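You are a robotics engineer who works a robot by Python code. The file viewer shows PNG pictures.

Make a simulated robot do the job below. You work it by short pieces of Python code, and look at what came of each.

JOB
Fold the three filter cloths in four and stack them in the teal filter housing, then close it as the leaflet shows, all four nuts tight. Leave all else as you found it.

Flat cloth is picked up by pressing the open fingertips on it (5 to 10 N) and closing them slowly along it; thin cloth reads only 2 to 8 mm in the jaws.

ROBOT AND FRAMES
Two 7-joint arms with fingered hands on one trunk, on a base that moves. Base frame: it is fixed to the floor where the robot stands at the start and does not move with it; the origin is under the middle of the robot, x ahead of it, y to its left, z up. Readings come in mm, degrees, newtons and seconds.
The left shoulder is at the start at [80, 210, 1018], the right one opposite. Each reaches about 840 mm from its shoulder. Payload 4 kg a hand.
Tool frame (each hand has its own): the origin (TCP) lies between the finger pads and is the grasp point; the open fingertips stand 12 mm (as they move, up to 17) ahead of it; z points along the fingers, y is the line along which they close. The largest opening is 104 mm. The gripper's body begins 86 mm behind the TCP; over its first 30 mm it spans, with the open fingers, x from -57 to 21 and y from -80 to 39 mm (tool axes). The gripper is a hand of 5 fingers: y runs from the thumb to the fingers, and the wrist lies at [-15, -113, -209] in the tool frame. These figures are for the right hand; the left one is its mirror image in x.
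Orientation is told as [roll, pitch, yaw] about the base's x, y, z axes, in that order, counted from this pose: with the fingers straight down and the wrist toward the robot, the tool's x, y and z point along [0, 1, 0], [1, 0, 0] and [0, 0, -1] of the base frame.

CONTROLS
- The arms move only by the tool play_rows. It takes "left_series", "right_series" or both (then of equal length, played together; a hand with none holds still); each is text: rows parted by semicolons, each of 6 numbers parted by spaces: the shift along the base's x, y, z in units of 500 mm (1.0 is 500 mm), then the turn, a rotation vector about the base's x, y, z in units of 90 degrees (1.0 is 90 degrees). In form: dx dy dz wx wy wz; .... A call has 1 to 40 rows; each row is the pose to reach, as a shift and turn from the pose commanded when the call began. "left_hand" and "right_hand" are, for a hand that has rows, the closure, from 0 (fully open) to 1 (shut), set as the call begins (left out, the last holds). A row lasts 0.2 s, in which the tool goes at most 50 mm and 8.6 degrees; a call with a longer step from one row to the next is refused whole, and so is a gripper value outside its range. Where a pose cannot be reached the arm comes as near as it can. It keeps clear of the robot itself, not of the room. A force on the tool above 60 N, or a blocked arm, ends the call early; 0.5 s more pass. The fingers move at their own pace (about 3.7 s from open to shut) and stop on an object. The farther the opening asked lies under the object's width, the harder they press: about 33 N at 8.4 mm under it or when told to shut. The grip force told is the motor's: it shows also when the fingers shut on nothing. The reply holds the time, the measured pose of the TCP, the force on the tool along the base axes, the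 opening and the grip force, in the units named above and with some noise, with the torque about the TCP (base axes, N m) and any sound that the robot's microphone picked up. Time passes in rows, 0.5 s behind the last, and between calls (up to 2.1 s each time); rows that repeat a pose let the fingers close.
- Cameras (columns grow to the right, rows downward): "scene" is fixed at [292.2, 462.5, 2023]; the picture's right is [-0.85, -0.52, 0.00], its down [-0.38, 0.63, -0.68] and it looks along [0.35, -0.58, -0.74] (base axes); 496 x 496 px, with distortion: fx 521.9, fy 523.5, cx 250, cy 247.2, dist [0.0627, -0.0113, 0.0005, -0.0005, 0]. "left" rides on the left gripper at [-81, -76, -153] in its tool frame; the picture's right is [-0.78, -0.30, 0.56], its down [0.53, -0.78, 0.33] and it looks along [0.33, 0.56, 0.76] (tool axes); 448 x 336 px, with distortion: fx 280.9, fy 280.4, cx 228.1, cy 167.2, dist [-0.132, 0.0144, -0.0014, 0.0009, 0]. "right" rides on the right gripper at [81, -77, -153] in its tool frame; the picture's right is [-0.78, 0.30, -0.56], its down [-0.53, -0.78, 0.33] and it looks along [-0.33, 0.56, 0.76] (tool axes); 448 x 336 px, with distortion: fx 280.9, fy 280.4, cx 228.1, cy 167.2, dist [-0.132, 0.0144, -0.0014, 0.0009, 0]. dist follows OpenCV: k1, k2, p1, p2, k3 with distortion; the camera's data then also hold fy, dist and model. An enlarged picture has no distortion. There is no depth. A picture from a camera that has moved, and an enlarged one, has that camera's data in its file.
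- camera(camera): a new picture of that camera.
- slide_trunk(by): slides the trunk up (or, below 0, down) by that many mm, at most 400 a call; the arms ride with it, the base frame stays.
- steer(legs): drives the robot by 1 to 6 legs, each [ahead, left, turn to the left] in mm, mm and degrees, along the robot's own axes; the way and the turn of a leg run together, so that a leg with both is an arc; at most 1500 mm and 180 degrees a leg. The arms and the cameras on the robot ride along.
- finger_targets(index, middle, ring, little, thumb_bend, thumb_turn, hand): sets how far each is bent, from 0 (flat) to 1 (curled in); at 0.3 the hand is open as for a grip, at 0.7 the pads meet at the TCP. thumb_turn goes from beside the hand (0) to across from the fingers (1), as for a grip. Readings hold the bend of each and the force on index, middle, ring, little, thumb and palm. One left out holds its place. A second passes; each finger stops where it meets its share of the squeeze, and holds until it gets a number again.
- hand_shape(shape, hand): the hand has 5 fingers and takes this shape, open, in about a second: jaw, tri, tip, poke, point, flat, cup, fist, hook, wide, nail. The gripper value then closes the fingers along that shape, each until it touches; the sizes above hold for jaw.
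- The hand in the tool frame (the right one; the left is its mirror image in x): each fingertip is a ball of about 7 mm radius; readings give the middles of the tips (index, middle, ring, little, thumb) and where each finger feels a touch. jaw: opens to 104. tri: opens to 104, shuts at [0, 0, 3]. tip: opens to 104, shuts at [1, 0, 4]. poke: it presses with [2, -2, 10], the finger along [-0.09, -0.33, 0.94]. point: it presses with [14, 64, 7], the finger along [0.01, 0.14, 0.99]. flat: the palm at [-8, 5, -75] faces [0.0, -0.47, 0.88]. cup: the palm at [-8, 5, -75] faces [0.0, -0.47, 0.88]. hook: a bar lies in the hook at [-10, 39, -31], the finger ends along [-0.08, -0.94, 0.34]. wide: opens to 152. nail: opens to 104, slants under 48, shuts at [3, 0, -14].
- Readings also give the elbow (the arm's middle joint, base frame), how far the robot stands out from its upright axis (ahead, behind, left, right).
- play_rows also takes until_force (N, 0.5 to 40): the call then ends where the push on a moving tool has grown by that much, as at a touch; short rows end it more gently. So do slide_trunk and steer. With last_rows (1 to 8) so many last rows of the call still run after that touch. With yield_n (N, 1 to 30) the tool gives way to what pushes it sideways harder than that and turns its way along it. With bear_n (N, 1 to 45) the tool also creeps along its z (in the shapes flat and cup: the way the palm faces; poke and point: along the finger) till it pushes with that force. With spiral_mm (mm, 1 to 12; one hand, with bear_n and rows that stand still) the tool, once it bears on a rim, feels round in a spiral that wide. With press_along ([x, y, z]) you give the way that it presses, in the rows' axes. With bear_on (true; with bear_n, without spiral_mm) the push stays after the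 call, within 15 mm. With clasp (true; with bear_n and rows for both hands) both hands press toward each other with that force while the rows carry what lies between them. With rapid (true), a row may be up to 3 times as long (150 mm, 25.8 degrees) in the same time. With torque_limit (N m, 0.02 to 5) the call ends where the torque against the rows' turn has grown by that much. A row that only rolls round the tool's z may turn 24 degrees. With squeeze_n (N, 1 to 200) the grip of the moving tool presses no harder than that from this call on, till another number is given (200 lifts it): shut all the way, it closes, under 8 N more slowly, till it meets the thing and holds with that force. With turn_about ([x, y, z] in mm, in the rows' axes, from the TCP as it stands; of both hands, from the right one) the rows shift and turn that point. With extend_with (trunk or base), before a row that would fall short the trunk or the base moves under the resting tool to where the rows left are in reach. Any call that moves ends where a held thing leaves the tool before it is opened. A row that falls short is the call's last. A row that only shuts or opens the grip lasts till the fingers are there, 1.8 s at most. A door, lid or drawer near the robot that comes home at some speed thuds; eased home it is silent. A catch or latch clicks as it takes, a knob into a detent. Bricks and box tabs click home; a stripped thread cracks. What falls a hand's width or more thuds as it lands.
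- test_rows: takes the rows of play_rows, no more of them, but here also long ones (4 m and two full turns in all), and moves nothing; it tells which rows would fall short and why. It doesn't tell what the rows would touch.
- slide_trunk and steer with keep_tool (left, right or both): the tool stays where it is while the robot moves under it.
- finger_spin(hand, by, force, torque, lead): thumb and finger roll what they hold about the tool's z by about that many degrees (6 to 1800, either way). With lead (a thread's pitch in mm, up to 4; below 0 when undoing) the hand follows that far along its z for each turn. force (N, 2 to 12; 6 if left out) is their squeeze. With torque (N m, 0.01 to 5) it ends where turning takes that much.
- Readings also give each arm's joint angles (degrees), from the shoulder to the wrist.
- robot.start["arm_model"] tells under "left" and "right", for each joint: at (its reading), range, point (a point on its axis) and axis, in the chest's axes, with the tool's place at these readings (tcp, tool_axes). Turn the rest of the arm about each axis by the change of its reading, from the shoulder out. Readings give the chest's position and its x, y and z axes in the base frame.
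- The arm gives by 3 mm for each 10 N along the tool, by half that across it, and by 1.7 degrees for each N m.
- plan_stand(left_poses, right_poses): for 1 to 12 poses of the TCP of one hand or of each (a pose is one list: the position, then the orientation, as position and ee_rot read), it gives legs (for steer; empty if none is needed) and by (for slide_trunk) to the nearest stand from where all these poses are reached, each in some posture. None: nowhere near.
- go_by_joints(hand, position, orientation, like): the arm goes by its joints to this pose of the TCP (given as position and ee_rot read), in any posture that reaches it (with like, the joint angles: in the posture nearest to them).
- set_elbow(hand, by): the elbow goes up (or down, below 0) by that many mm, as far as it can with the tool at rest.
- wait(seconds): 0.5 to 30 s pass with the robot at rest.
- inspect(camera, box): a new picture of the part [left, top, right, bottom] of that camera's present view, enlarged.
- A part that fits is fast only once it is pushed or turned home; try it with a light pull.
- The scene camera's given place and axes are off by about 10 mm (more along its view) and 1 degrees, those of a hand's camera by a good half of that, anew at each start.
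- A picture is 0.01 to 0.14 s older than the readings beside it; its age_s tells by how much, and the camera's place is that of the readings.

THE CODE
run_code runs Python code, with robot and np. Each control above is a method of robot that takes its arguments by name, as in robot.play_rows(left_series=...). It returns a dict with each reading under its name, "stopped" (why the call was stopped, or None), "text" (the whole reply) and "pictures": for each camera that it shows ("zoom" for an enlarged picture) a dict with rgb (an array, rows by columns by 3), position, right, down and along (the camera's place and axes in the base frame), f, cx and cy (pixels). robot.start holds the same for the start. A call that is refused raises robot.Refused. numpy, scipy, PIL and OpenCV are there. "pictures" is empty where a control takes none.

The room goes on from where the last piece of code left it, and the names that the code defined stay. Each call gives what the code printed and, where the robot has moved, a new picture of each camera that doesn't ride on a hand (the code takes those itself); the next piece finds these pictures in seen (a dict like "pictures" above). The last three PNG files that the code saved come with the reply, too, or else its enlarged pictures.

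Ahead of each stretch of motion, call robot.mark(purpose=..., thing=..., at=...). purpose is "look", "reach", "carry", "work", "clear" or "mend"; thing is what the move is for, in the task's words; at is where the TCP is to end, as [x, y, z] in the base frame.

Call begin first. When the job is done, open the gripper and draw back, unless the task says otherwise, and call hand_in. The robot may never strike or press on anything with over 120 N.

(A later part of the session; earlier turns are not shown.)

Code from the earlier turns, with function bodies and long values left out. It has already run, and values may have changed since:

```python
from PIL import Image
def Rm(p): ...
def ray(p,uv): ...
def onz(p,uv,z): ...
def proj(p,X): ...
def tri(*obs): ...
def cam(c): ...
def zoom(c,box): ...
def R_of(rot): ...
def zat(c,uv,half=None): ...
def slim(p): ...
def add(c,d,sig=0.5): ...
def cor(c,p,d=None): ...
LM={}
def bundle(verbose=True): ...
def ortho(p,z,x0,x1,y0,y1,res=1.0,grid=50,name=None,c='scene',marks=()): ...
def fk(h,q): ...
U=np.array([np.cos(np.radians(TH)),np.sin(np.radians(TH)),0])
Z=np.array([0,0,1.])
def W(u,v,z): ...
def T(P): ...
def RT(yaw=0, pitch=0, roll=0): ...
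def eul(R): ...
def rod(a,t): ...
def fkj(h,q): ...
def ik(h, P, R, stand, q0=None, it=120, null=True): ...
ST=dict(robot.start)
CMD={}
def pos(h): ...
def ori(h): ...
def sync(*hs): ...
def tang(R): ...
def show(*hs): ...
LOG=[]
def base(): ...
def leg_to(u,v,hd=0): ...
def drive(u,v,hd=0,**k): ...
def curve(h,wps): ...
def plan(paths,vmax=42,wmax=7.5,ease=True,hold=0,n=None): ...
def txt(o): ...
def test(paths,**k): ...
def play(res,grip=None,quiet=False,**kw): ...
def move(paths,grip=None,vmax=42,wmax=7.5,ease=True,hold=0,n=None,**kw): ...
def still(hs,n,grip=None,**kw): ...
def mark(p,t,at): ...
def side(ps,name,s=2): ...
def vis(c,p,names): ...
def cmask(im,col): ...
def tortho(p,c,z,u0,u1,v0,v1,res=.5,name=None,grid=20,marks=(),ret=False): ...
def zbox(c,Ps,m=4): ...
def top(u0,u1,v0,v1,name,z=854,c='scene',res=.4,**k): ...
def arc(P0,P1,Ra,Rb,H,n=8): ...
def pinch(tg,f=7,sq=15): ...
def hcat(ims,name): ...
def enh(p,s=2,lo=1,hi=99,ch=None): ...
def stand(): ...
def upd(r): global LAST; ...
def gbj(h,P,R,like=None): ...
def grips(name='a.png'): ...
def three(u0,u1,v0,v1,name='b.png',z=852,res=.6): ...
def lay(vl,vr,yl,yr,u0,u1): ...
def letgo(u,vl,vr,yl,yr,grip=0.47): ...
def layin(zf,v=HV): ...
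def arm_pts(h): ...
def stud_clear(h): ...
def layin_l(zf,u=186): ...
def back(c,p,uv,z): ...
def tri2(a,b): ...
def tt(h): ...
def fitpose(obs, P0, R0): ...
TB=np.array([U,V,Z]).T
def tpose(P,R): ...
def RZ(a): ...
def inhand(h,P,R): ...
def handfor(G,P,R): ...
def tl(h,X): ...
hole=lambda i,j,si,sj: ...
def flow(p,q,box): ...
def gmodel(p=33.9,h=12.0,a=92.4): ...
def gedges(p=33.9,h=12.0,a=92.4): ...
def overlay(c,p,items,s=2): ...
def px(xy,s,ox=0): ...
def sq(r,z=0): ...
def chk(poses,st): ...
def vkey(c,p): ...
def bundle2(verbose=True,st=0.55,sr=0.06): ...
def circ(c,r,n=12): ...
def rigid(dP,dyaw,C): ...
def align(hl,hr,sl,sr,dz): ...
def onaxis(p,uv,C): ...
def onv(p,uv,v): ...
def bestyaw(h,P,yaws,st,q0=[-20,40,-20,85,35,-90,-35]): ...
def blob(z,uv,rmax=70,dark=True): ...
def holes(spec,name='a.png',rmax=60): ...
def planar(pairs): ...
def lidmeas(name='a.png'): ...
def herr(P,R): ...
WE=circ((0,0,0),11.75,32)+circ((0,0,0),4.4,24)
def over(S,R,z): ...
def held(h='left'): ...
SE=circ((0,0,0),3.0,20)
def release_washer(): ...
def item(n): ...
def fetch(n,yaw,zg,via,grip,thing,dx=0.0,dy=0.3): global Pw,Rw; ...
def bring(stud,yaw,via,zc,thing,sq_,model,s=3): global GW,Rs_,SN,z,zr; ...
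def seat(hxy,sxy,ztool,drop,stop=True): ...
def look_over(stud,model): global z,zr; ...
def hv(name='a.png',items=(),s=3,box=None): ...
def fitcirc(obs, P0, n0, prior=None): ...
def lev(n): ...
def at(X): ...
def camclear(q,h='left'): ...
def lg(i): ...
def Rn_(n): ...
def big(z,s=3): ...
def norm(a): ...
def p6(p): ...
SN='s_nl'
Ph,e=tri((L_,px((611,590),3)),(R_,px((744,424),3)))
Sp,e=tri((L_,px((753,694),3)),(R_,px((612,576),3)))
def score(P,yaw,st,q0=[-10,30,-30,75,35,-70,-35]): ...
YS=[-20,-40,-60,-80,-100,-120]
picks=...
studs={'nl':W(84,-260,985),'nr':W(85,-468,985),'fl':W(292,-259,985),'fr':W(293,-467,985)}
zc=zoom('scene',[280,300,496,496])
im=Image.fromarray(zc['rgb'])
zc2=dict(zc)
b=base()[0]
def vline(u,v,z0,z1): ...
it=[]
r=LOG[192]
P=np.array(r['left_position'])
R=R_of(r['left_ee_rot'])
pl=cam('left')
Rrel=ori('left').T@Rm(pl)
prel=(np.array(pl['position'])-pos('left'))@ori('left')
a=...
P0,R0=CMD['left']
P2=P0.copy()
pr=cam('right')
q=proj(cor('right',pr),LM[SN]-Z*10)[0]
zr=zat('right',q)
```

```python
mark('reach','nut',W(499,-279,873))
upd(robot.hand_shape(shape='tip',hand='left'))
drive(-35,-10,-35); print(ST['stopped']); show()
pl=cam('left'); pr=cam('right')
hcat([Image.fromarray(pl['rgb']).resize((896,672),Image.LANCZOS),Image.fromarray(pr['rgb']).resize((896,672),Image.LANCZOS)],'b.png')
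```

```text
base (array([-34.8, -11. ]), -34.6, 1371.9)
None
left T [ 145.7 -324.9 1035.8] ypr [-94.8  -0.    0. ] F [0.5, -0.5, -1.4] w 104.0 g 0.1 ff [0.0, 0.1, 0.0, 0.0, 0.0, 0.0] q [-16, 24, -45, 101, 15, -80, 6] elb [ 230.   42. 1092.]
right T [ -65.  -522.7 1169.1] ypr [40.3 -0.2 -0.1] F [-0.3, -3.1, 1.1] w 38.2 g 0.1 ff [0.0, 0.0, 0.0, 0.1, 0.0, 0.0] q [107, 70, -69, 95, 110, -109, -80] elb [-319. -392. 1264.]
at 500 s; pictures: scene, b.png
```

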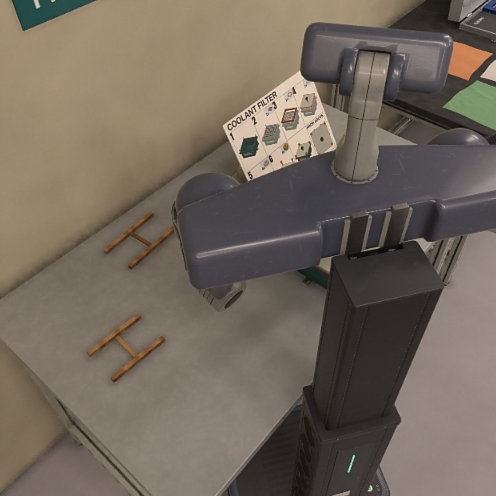

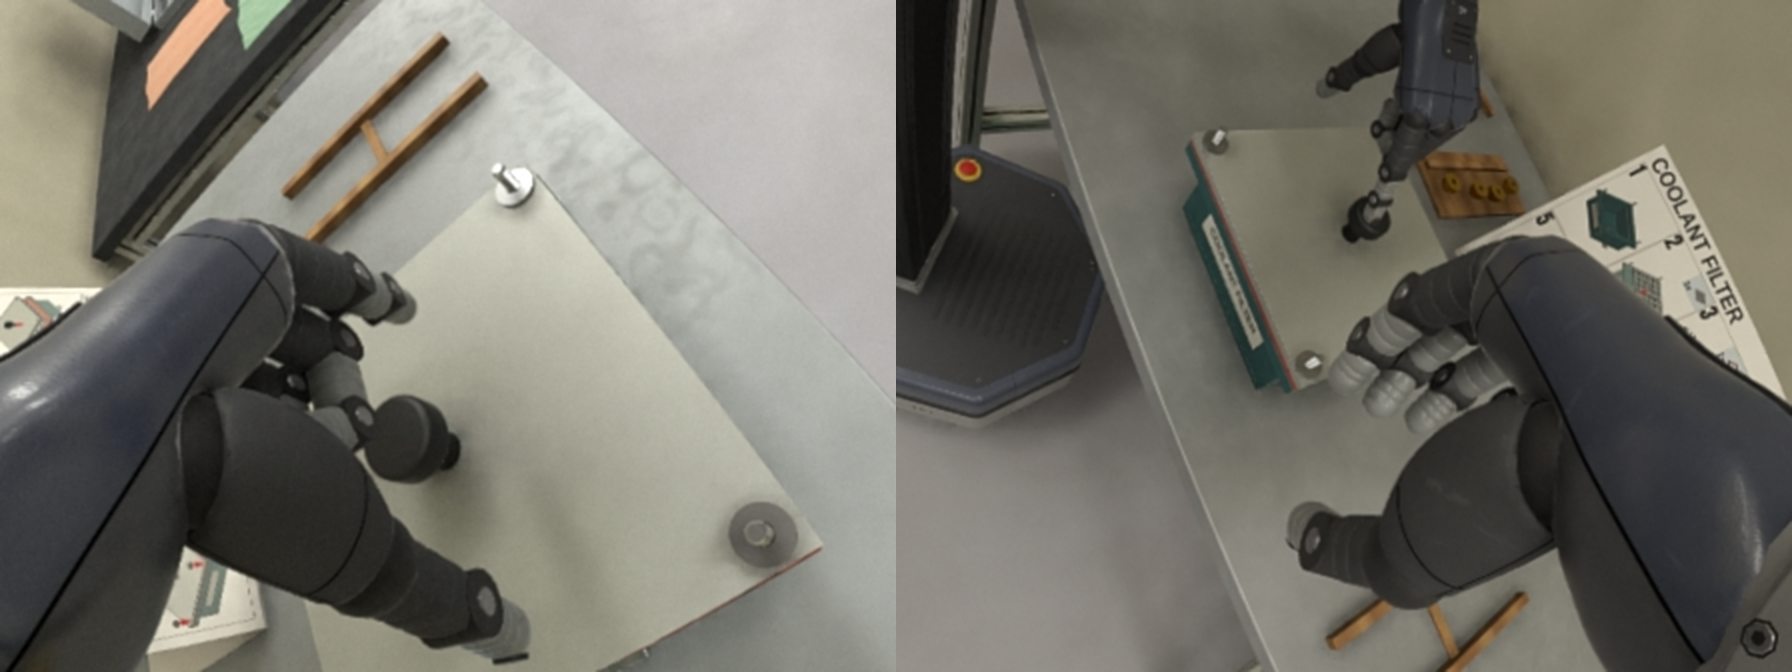

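```python
NE=circ(14.75)+circ(4.0) if False else None
Pw=item('n1'); print(T(Pw).round(1))
Rw=RT(-30,0,0); Pg=Pw+0.8*Rw[:,1]; Pg[2]=873.0
mark('reach','nut',Pg); sync('left')
pp={'left':[(W(300,-275,1025),RT(-62,0,0)),(Pg+Z*80-U*22,RT(-33,0,0)),(Pg+Z*27,Rw)]}
move(pp,grip=0.60,hold=1); print(tt('left')[[0,4]].tolist())
```

```text
[ 497.8 -278.8  875.6]
left T [ 500.9 -278.9  899.7] ypr [-30.   -0.    0.1] F [-1.9, -1.3, -0.6] w 41.5 g 0.0 ff [0.1, 0.0, 0.1, 0.0, 0.0, 0.1] q [-1, 28, -26, 63, -8, -56, 35] elb [ 255.   52. 1098.]
[[-0.7, 28.1, 3.5], [-0.8, -28.9, 2.8]]
at 503 s; pictures: scene
```

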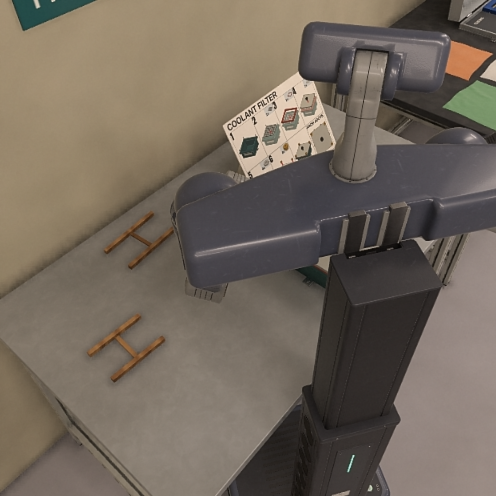

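```python
def cir(r,z=0,n=24): 
    a=np.linspace(0,2*np.pi,n+1); p=np.column_stack([r*np.cos(a),r*np.sin(a),np.full(n+1,z)]); return [(p[i],p[i+1]) for i in range(n)]
NE=cir(14.75)+cir(4.0)+cir(14.75,-11.6)
z=hv('a.png',[(Pw,RZ(0),NE,(0,255,255,110))],3,[160,150,320,270])
pr=cam('right'); q=proj(cor('right',pr),Pw)[0]; print(q)
zr=zat('right',q); overlay('right',zr,[(LM[n],RZ(0),NE,(0,255,255,90)) for n in ('n1','n2','n3','n4')],3).save('b.png')
```

```text
[278.57459928  90.29091283]
at 503 s; pictures: a.png, b.png
```

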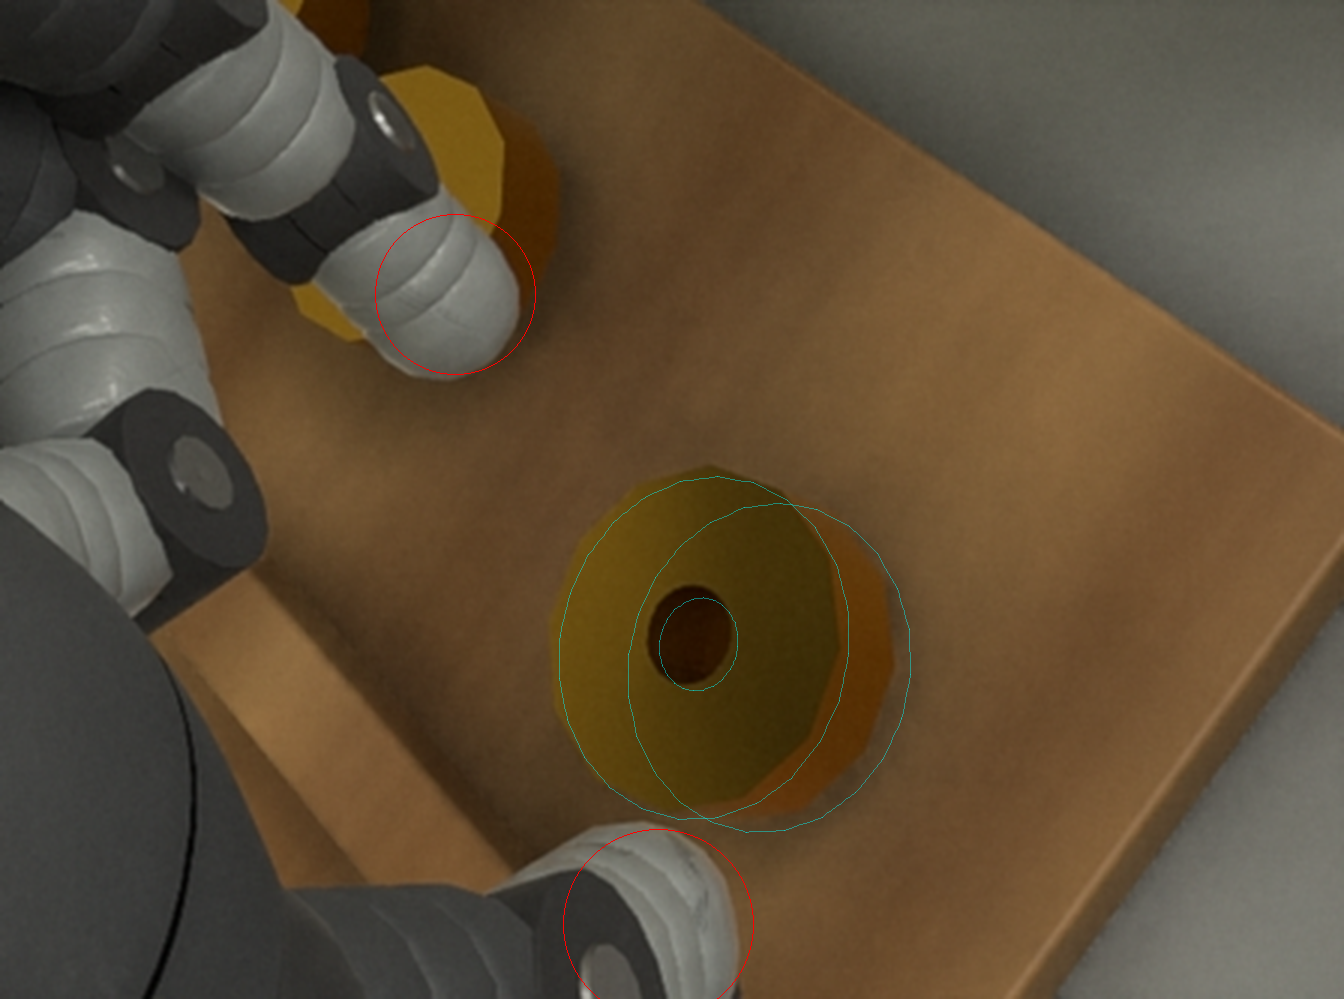

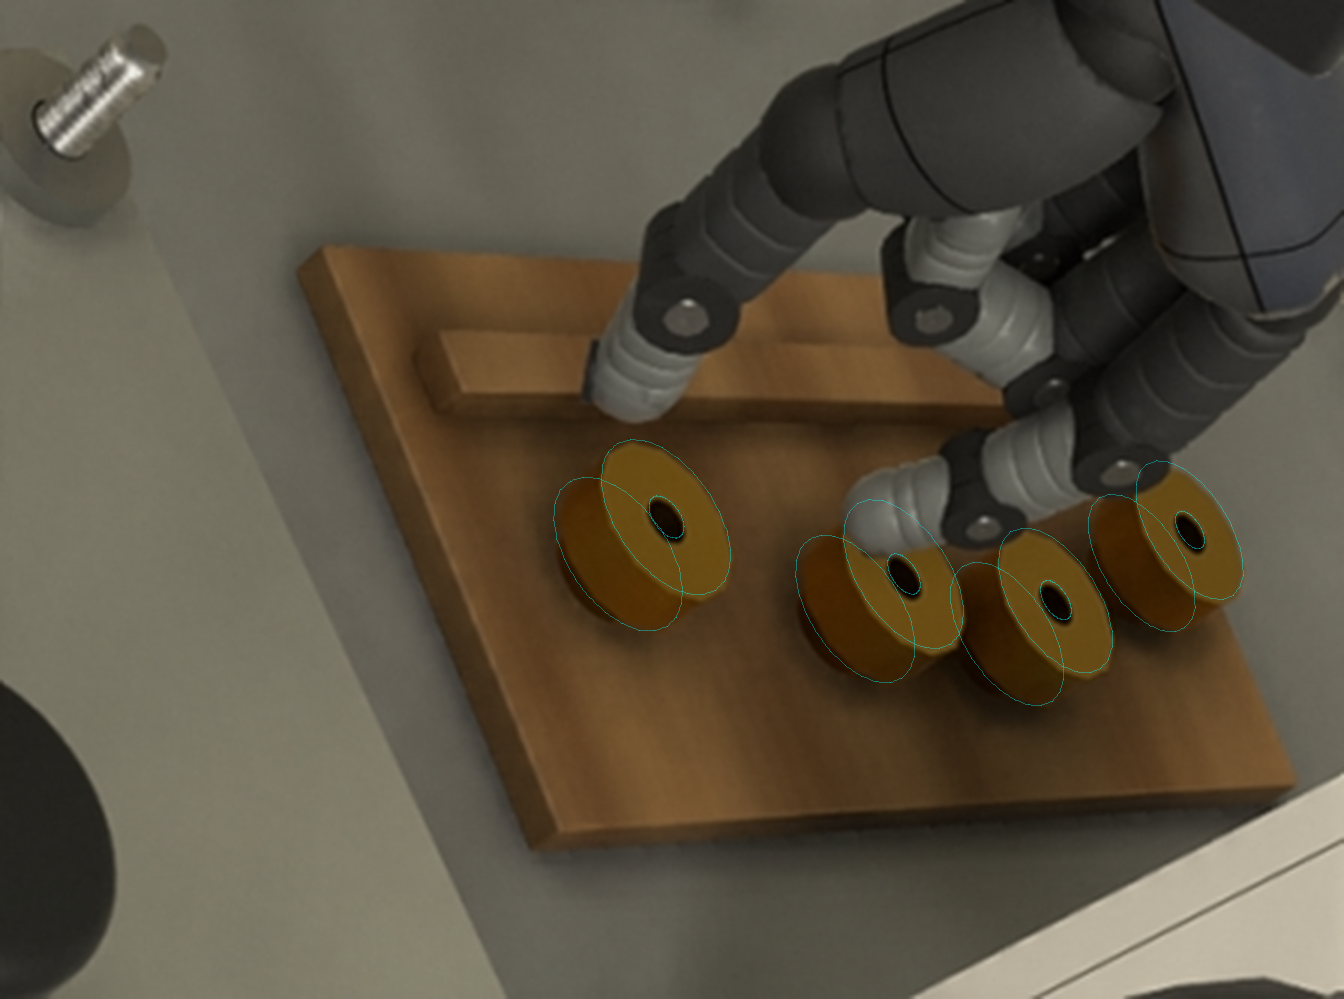

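```python
NE=cir(14.75)+cir(4.2)+cir(14.75,-10)
Pw,e=tri((cor('left',z),px((690,635),3)),(cor('right',zr),px((666,517),3))); print(T(Pw).round(1),e)
Pw=onz(cor('left',z),px((690,635),3),Pw[2]); print(T(Pw).round(1))
Pg=Pw+0.5*Rw[:,1]; Pg[2]=Pw[2]-1.6
sync('left'); move({'left':[(Pg+Z*12,Rw),(Pg,Rw)]},vmax=9,hold=1); print(tl('left',Pw))
mark('carry','nut',LM['s_nl']+Z*8)
still(['left'],4,grip=1.0,squeeze_n=7)
print(tt('left')[[0,4]].tolist(),ST.get('left_touch'))
z=hv('a.png',[(Pw,RZ(0),NE,(0,255,255,110))],3,[160,150,320,270])
```

```text
[ 499.  -278.9  875.4] [0.0, 0.0]
[ 499.1 -278.9  875.4]
left T [ 499.  -278.7  873.9] ypr [-30.   -0.    0.1] F [-1.0, -1.9, 1.9] w 41.5 g 0.1 ff [0.0, 0.1, 0.0, 0.1, 0.0, 0.1] q [-1, 28, -27, 59, -9, -52, 37] elb [ 253.   51. 1098.]
[-0.2  0.2 -1.5]
left T [ 499.1 -278.8  874.1] ypr [-30.   -0.    0.1] F [-0.3, -1.8, 1.7] w 25.8 g 3.2 ff [3.1, 0.0, 0.1, 0.0, 3.2, 0.1] q [-1, 28, -27, 59, -9, -52, 37] elb [ 253.   51. 1098.]
[[0.6, 20.0, 3.9], [-0.1, -19.2, 3.2]] [[-2.5, 16.6, 4.2], None, None, None, [-0.9, -14.6, 3.8]]
at 506 s; pictures: scene, a.png
```

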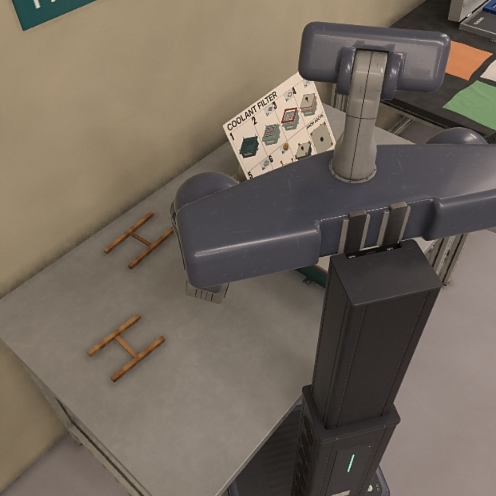

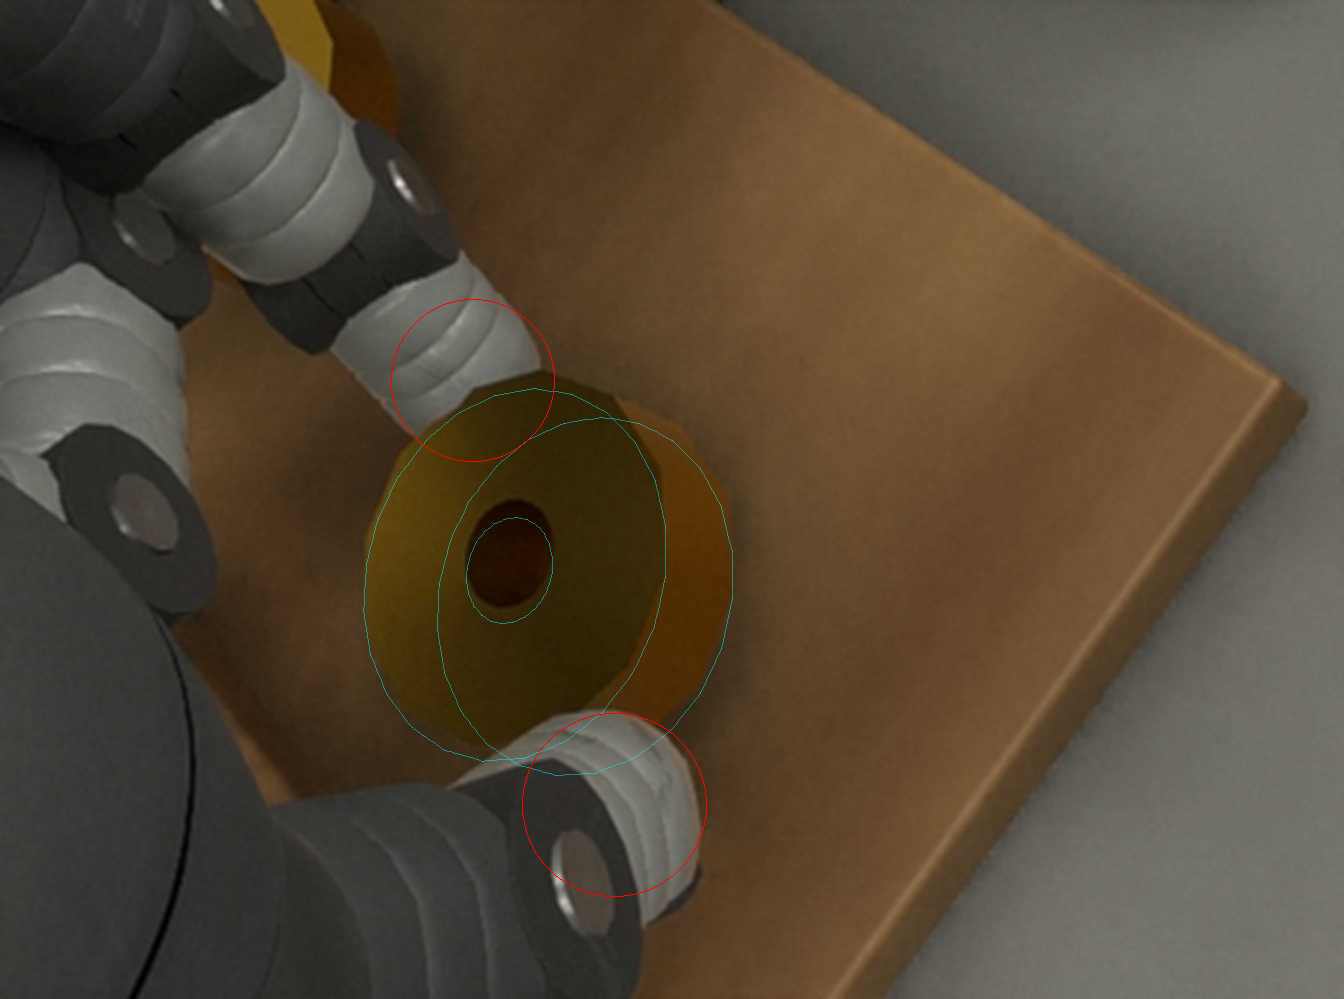

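```python
Bc,e=tri((cor('left',z),px((1278,382),3)),(cor('right',zr),px((558,832),3))); print('board',T(Bc).round(1),e)
Pn=onz(cor('left',z),px((510,553),3),875.4); GW=((Pn-pos('left'))@ori('left'),np.diag([1.,-1,-1])); print(GW[0].round(1))
def nutlook(box=[160,150,320,270]):
    global z,zr
    print(tt('left')[[0,4]].tolist(),ST.get('left_touch'),ST['stopped'])
    it=[held()+(NE,(0,255,255,110)),(LM[SN],RZ(0),SE,(255,0,255,140))]
    z=hv('a.png',it,3,box)
    pr=cam('right'); q=proj(cor('right',pr),(held()[0]+LM[SN])/2)[0]; print('right px',q.round())
    if 0<q[0]<448 and -15<q[1]<336:
        zr=zat('right',q); overlay('right',zr,it,3).save('b.png')
SN='s_nl'; Rs_=RT(-88,0,0); sync('left'); P0,R0=CMD['left']
pp={'left':[(P0+Z*18,R0),(W(450,-272,985),RT(-38,0,0)),(W(300,-255,1030),RT(-58,0,0)),(over(LM[SN],Rs_,1028)+U*30,RT(-85,0,0)),(over(LM[SN],Rs_,1017),Rs_)]}
move(pp,vmax=34,hold=1); nutlook()
```

```text
board [ 461.8 -323.2  856.1] [0.2, 0.2]
[-0.7  1.3 -1.3]
left T [  84.  -259.8 1016.6] ypr [-87.7  -0.1  -0.2] F [-0.4, -2.2, -0.2] w 23.1 g 6.8 ff [5.6, 0.1, 0.0, 0.0, 5.8, 0.0] q [-21, 8, -50, 112, -5, -82, 18] elb [ 178.  101. 1073.]
[[1.0, 19.7, 4.3], [0.2, -18.8, 2.8]] [[-1.0, 14.8, 3.6], None, None, None, [-1.0, -13.7, 3.7]] None
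right px [168.  56.]
at 510 s; pictures: scene, a.png, b.png
```

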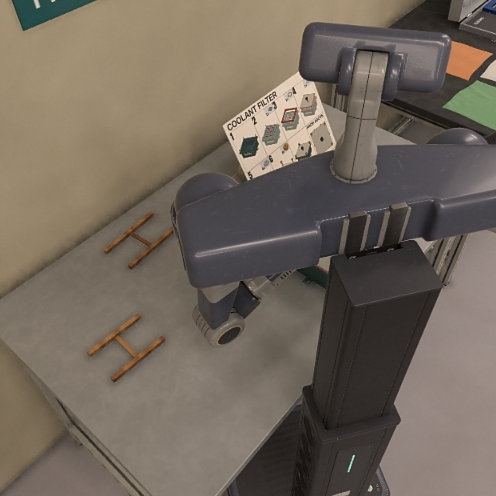

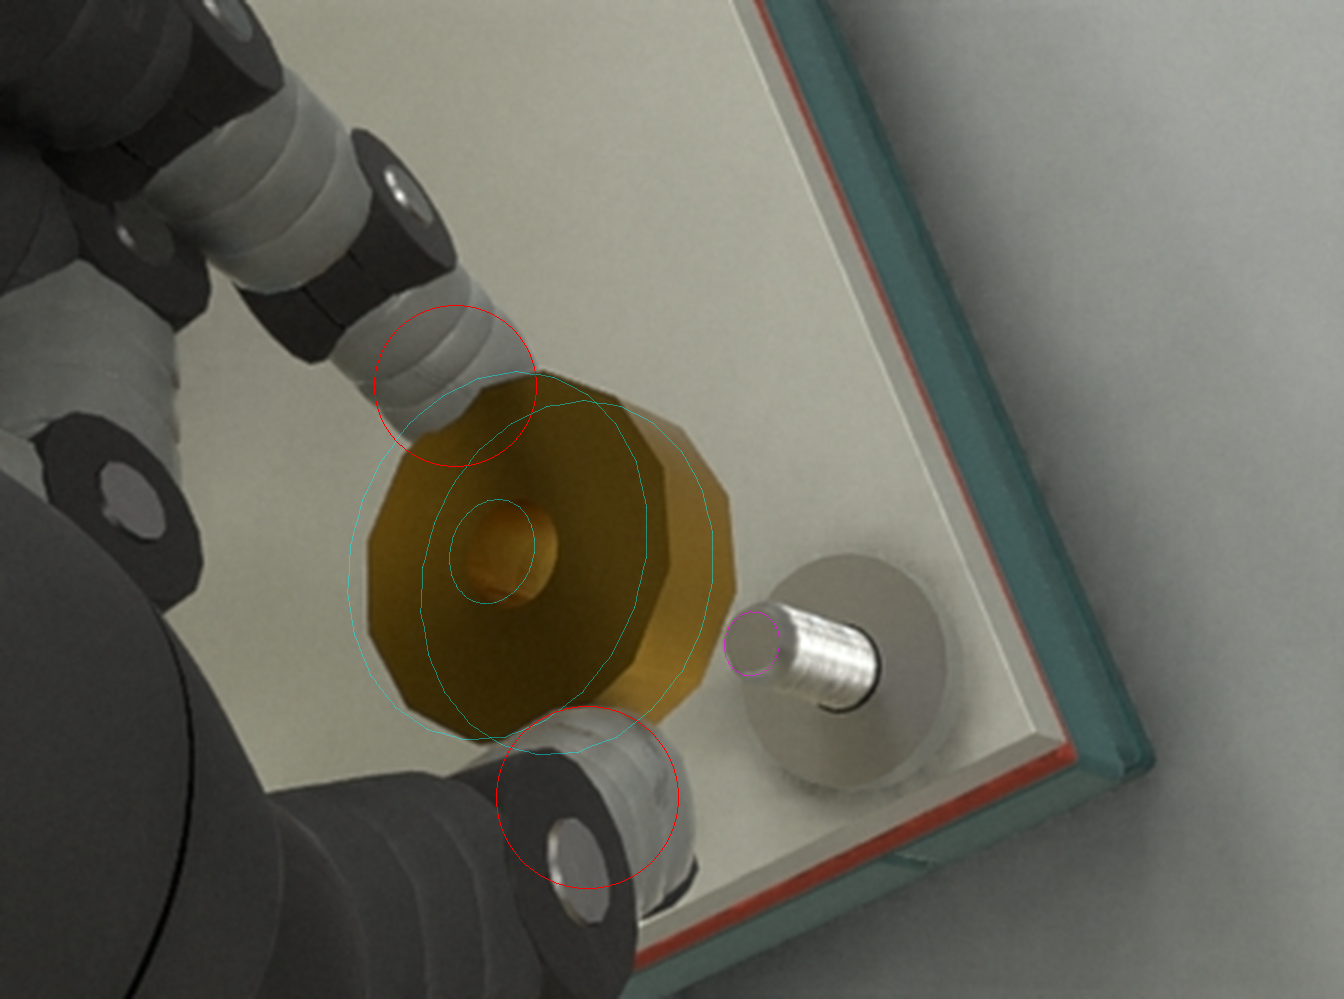

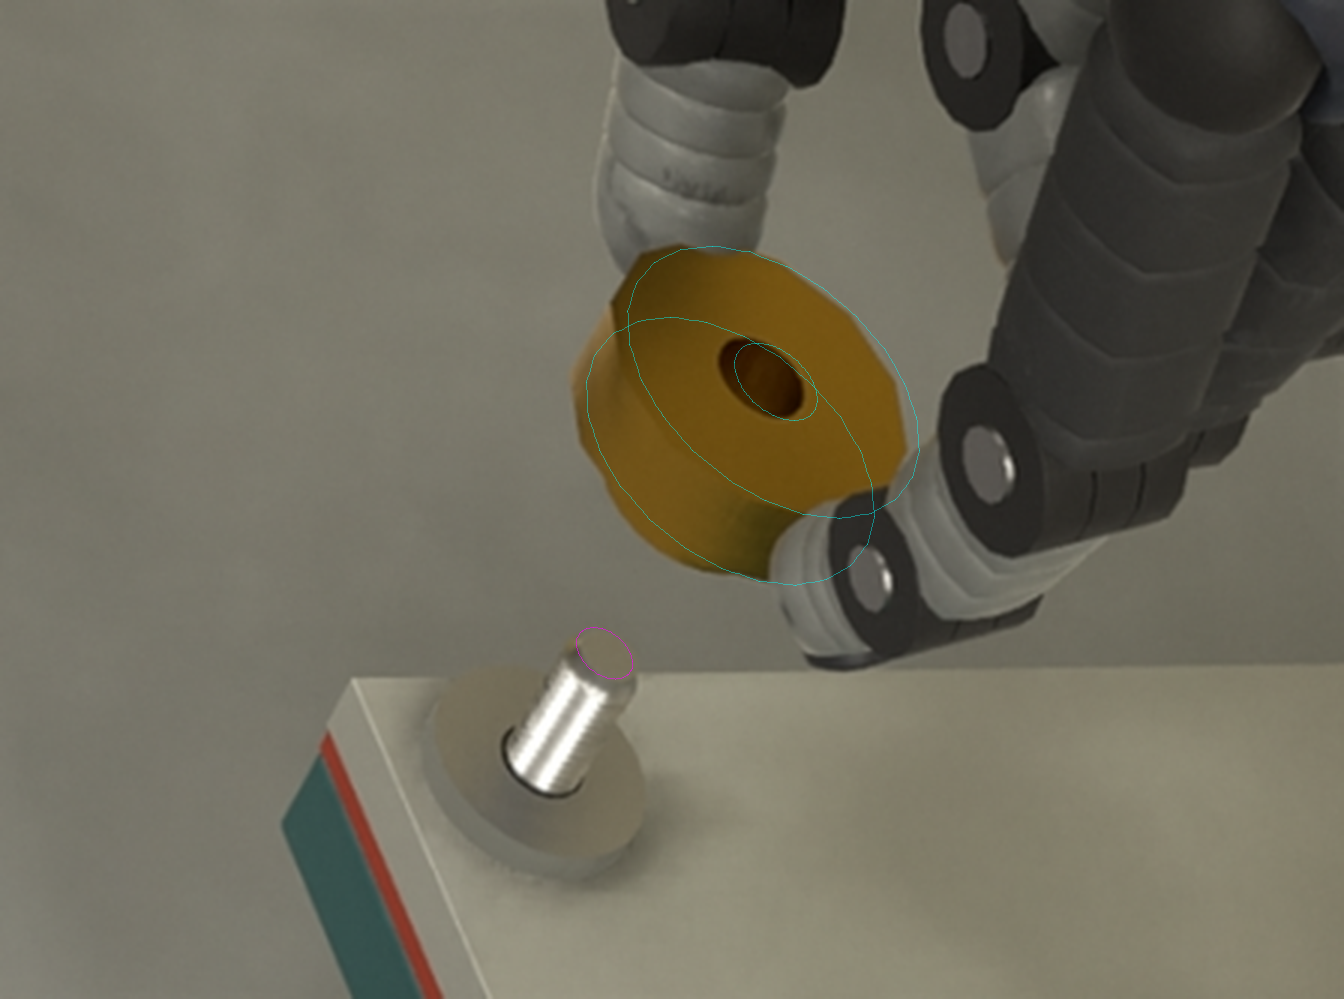

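```python
def align(hl,sl,hr=None,sr=None):
    global Ph,Sp,GW
    L_=cor('left',z); pl=cam('left')
    Rt=Rm(pl)@Rrel.T; Pt=np.array(pl['position'])-Rt@prel   # tool pose now, from the picture's data
    if hr is not None:
        R_=cor('right',zr); Ph,e=tri((L_,px(hl,3)),(R_,px(hr,3))); Sp,e2=tri((L_,px(sl,3)),(R_,px(sr,3))); print(e,e2)
    else:
        Ph=onz(L_,px(hl,3),Pt[2]-GW[0][2]); Sp=onz(L_,px(sl,3),975.3)
    GW=((Ph-Pt)@Rt,GW[1]); CMD['left']=(Pt,CMD['left'][1])
    print('tool',T(Pt).round(1),'hole',T(Ph).round(1),'stud',T(Sp).round(1),'in hand',GW[0].round(1))
r_=ori('left'); print(prel.round(2))
align((512,553),(753,643),(762,379),(604,654))
P0,R0=CMD['left']; d=Sp-Ph; P1=P0+d+Z*19.4    # nut's underside level with the stud tip
move({'left':[(P1+Z*8,None),(P1+Z*0.5,None)]},vmax=6)
still(['left'],5,bear_n=4); print('sunk',round(P1[2]-pos('left')[2],1),ST['text'][:300])
nutlook()
```

```text
[ -80.5   -78.37 -153.02]
[0.2, 0.2] [0.0, 0.0]
tool [  83.4 -259.7 1016.3] hole [  82.2 -260.4 1017.3] stud [  83.6 -260.4  975.3] in hand [-1.2  0.7 -1. ]
left T [  86.  -259.8  994.7] ypr [-87.7  -0.1  -0.2] F [-0.1, -0.4, 0.9] w 23.1 g 7.4 ff [5.6, 0.0, 0.1, 0.0, 5.8, 0.0] q [-19, 4, -50, 110, -7, -77, 16] elb [ 167.  116. 1072.]
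left T [  86.  -259.4  990. ] ypr [-87.7  -0.1  -0.2] F [-1.3, -3.3, -0.2] w 25.9 g 7.1 ff [6.5, 0.0, 0.1, 0.0, 5.6, 0.0] q [-19, 4, -49, 109, -7, -76, 16] elb [ 164.  120. 1072.]
sunk 3.7 time_s: 513.1
left_position: [546.1, -357.6, 990.0]
left_ee_rot: [-0.2, 0.1, -97.5]
left_force: [-1.3, -3.3, -0.2]
left_mean force: [-0.49, -1.23, 0.29]
left_ft_torque: [0.43, -0.08, 0.05]
left_gripper_width: 25.9
left_grasp_force: 7.1
left_shape: tip
left_bend: [0.59, 1.0, 1.0, 1.0, 0.61, 1.0]
left
[[1.0, 19.7, 4.3], [0.2, -18.8, 2.8]] [[-1.7, 15.9, 4.1], None, None, None, [-1.0, -13.7, 2.2]] None
right px [165.  61.]
at 513 s; pictures: scene, a.png, b.png
```

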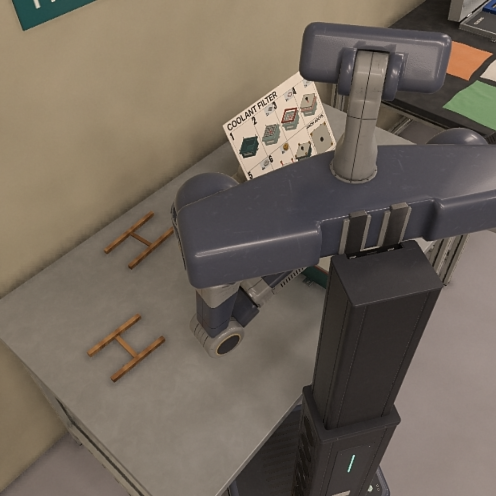

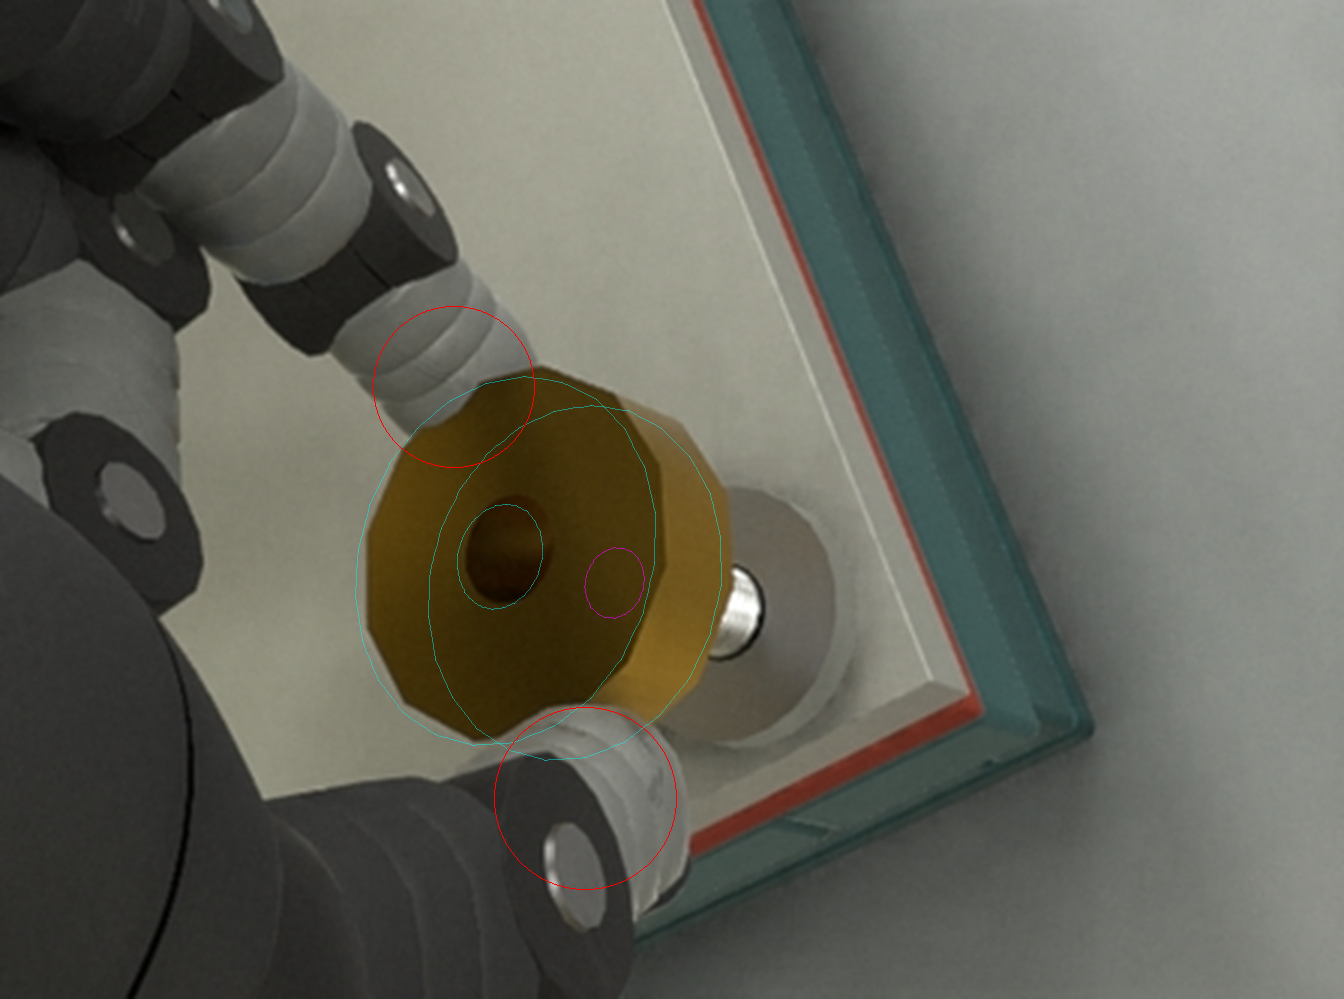

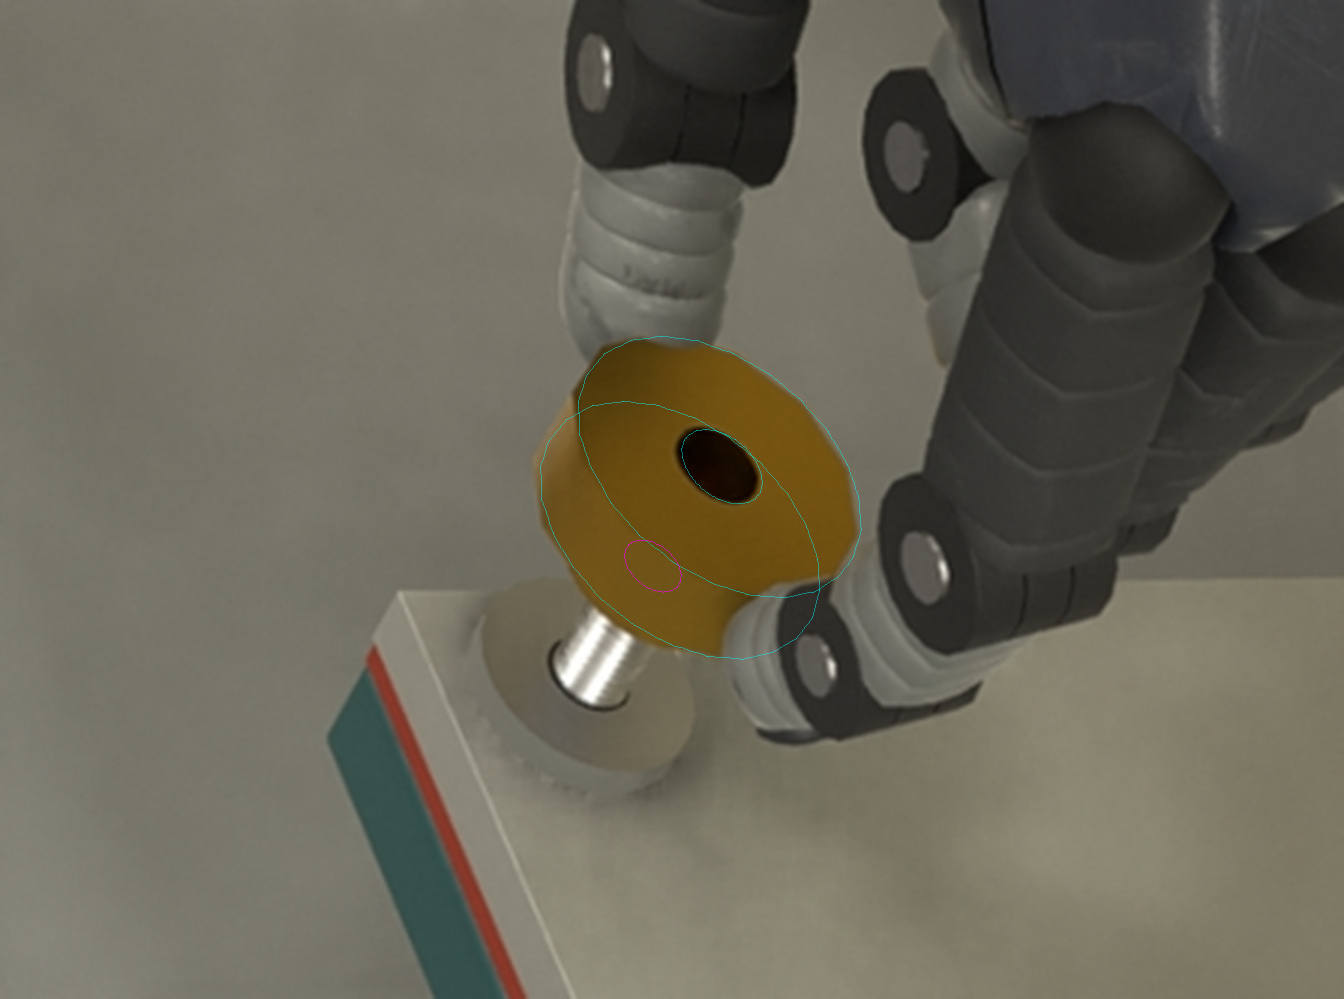

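```python
still(['left'],6,bear_n=4); print('sunk',round(P1[2]-pos('left')[2],1),ST['left_mean force']); print(ST['text'])
nutlook()
```

```text
left T [  86.2 -259.8  984.7] ypr [-87.7  -0.1  -0.3] F [-0.5, -1.4, 0.5] w 27.1 g 7.6 ff [6.0, 0.1, 0.1, 0.0, 5.9, 0.0] q [-19, 3, -49, 108, -7, -74, 15] elb [ 163.  123. 1072.]
sunk 9.0 [-0.4, -1.81, 0.41]
time_s: 514.7
left_position: [546.2, -358.0, 984.7]
left_ee_rot: [-0.3, 0.1, -97.5]
left_force: [-0.5, -1.4, 0.5]
left_mean force: [-0.4, -1.81, 0.41]
left_ft_torque: [0.57, -0.04, 0.28]
left_gripper_width: 27.1
left_grasp_force: 7.6
left_shape: tip
left_bend: [0.6, 1.0, 1.0, 1.0, 0.6, 1.0]
left_finger forces: [6.0, 0.1, 0.1, 0.0, 5.9, 0.0]
left_fingertips: [[1.0, 19.7, 4.3], [8.1, -2.1, -58.1], [24.8, -3.9, -65.1], [36.8, -4.3, -70.0], [1.0, -19.1, 3.0]]
left_touch: [[-2.7, 15.6, 4.4], -, -, -, [-1.4, -14.2, 2.6]]
left_joint angles: [-19.0, 3.0, -49.3, 108.4, -7.1, -74.5, 15.4]
left_elbow: [687.0, 6.0, 1072.0]
right_position: [355.1, -591.8, 1169.1]
right_ee_rot: [0.0, 0.3, 30.5]
right_force: [-1.2, -2.0, 0.3]
right_mean force: [-1.16, -1.91, 0.23]
right_ft_torque: [0.14, -0.21, -0.07]
right_gripper_width: 38.2
right_grasp_force: 0.1
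right_shape: jaw
right_bend: [0.54, 0.55, 0.55, 0.55, 0.55, 1.0]
right_finger forces: [0.0, 0.1, 0.1, 0.1, 0.0, 0.2]
right_fingertips: [[6.5, 26.6, 3.7], [-11.4, 26.0, 3.8], [-28.9, 26.2, 1.4], [-43.5, 29.2, -12.2], [-0.2, -27.5, 3.3]]
right_joint angles: [106.6, 70.4, -69.0, 94.8, 109.9, -109.2, -79.8]
right_elbow: [125.0, -420.0, 1265.0]
left joints allow a turn about the tool's z of: [220.0, -70.0]
trunk travel left (down, up): [-747.0, 93.0]
robot x, y, heading: [469.6, -92.2, -44.4]
stands out: [330.0, 270.0, 290.0, 600.0]
chest position: [467.5, -96.1, 1371.8]
chest axes: [[0.7165, -0.6976, -0.001], [0.6976, 0.7165, 0.0017], [-0.0005, -0.0019, 1.0]]
[[1.0, 19.7, 4.3], [1.0, -19.1, 3.0]] [[-2.7, 15.6, 4.4], None, None, None, [-1.4, -14.2, 2.6]] None
right px [165.  62.]
at 515 s; pictures: scene, a.png, b.png
```

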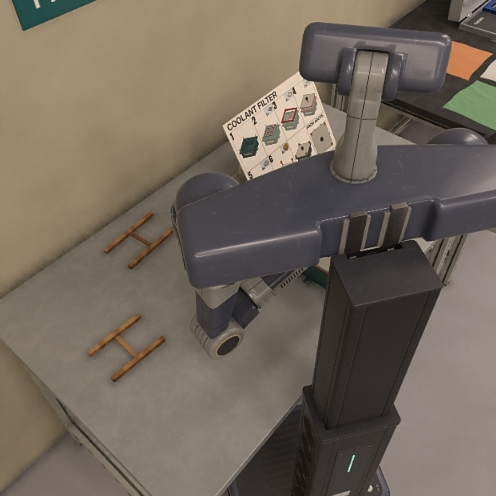

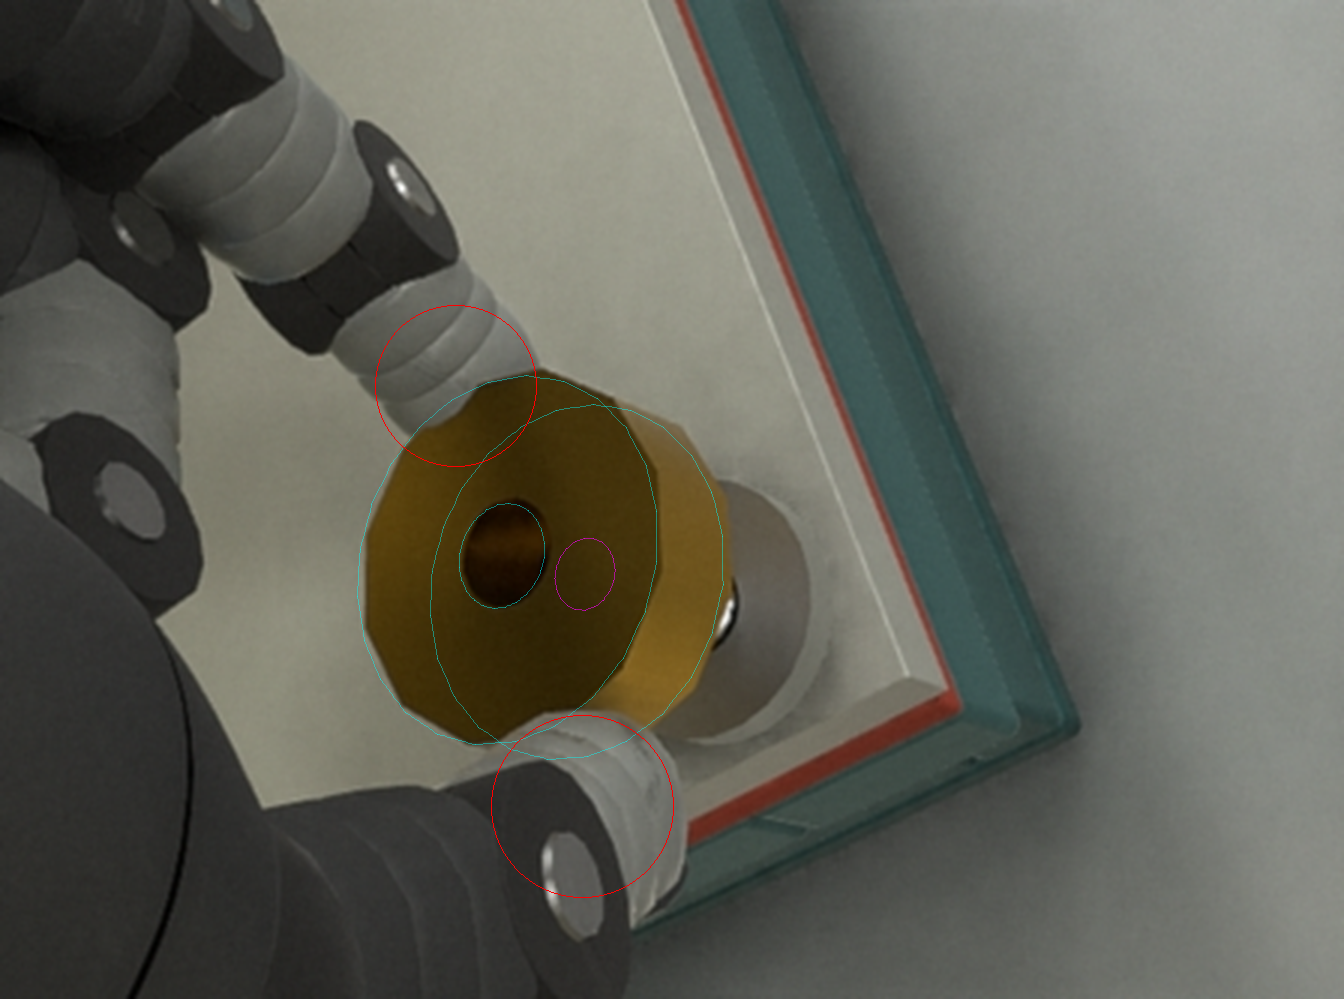

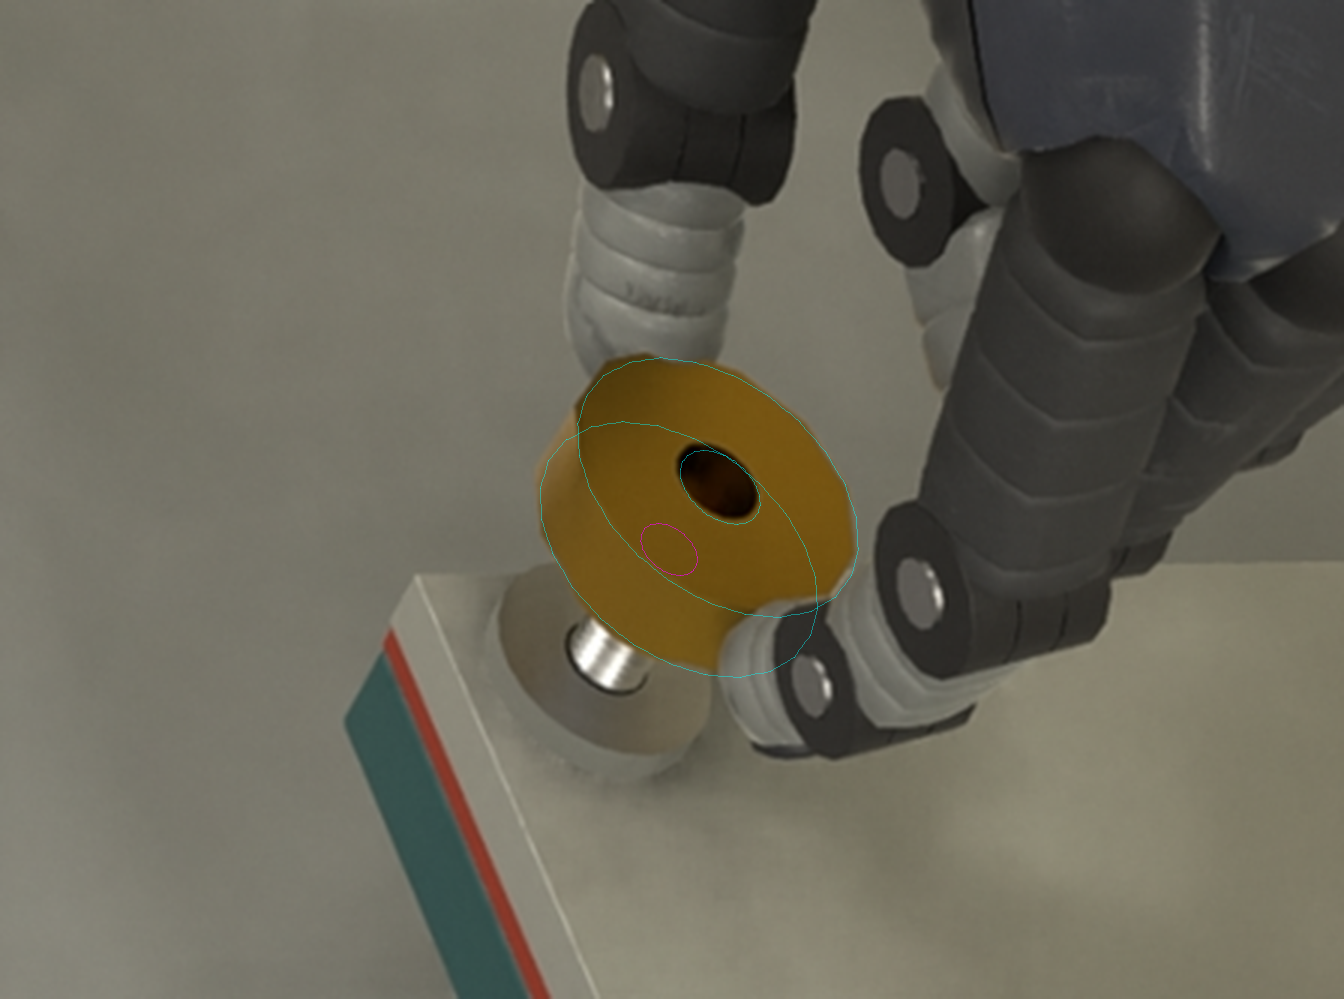

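```python
still(['left'],7,bear_n=5); print('sunk',round(P1[2]-pos('left')[2],1),ST['left_mean force'])
nutlook()
```

```text
left T [  85.9 -260.   977.6] ypr [-87.7  -0.   -0.3] F [0.2, -3.0, 3.1] w 26.8 g 7.0 ff [6.7, 0.0, 0.0, 0.0, 5.3, 0.0] q [-19, 2, -49, 108, -8, -73, 15] elb [ 159.  127. 1072.]
sunk 16.1 [-0.31, -1.77, 0.56]
[[1.0, 19.7, 4.3], [-0.4, -19.0, 2.8]] [[-1.6, 15.8, 4.4], None, None, None, [-1.5, -12.7, 3.2]] None
right px [164.  64.]
at 516 s; pictures: scene, a.png, b.png
```

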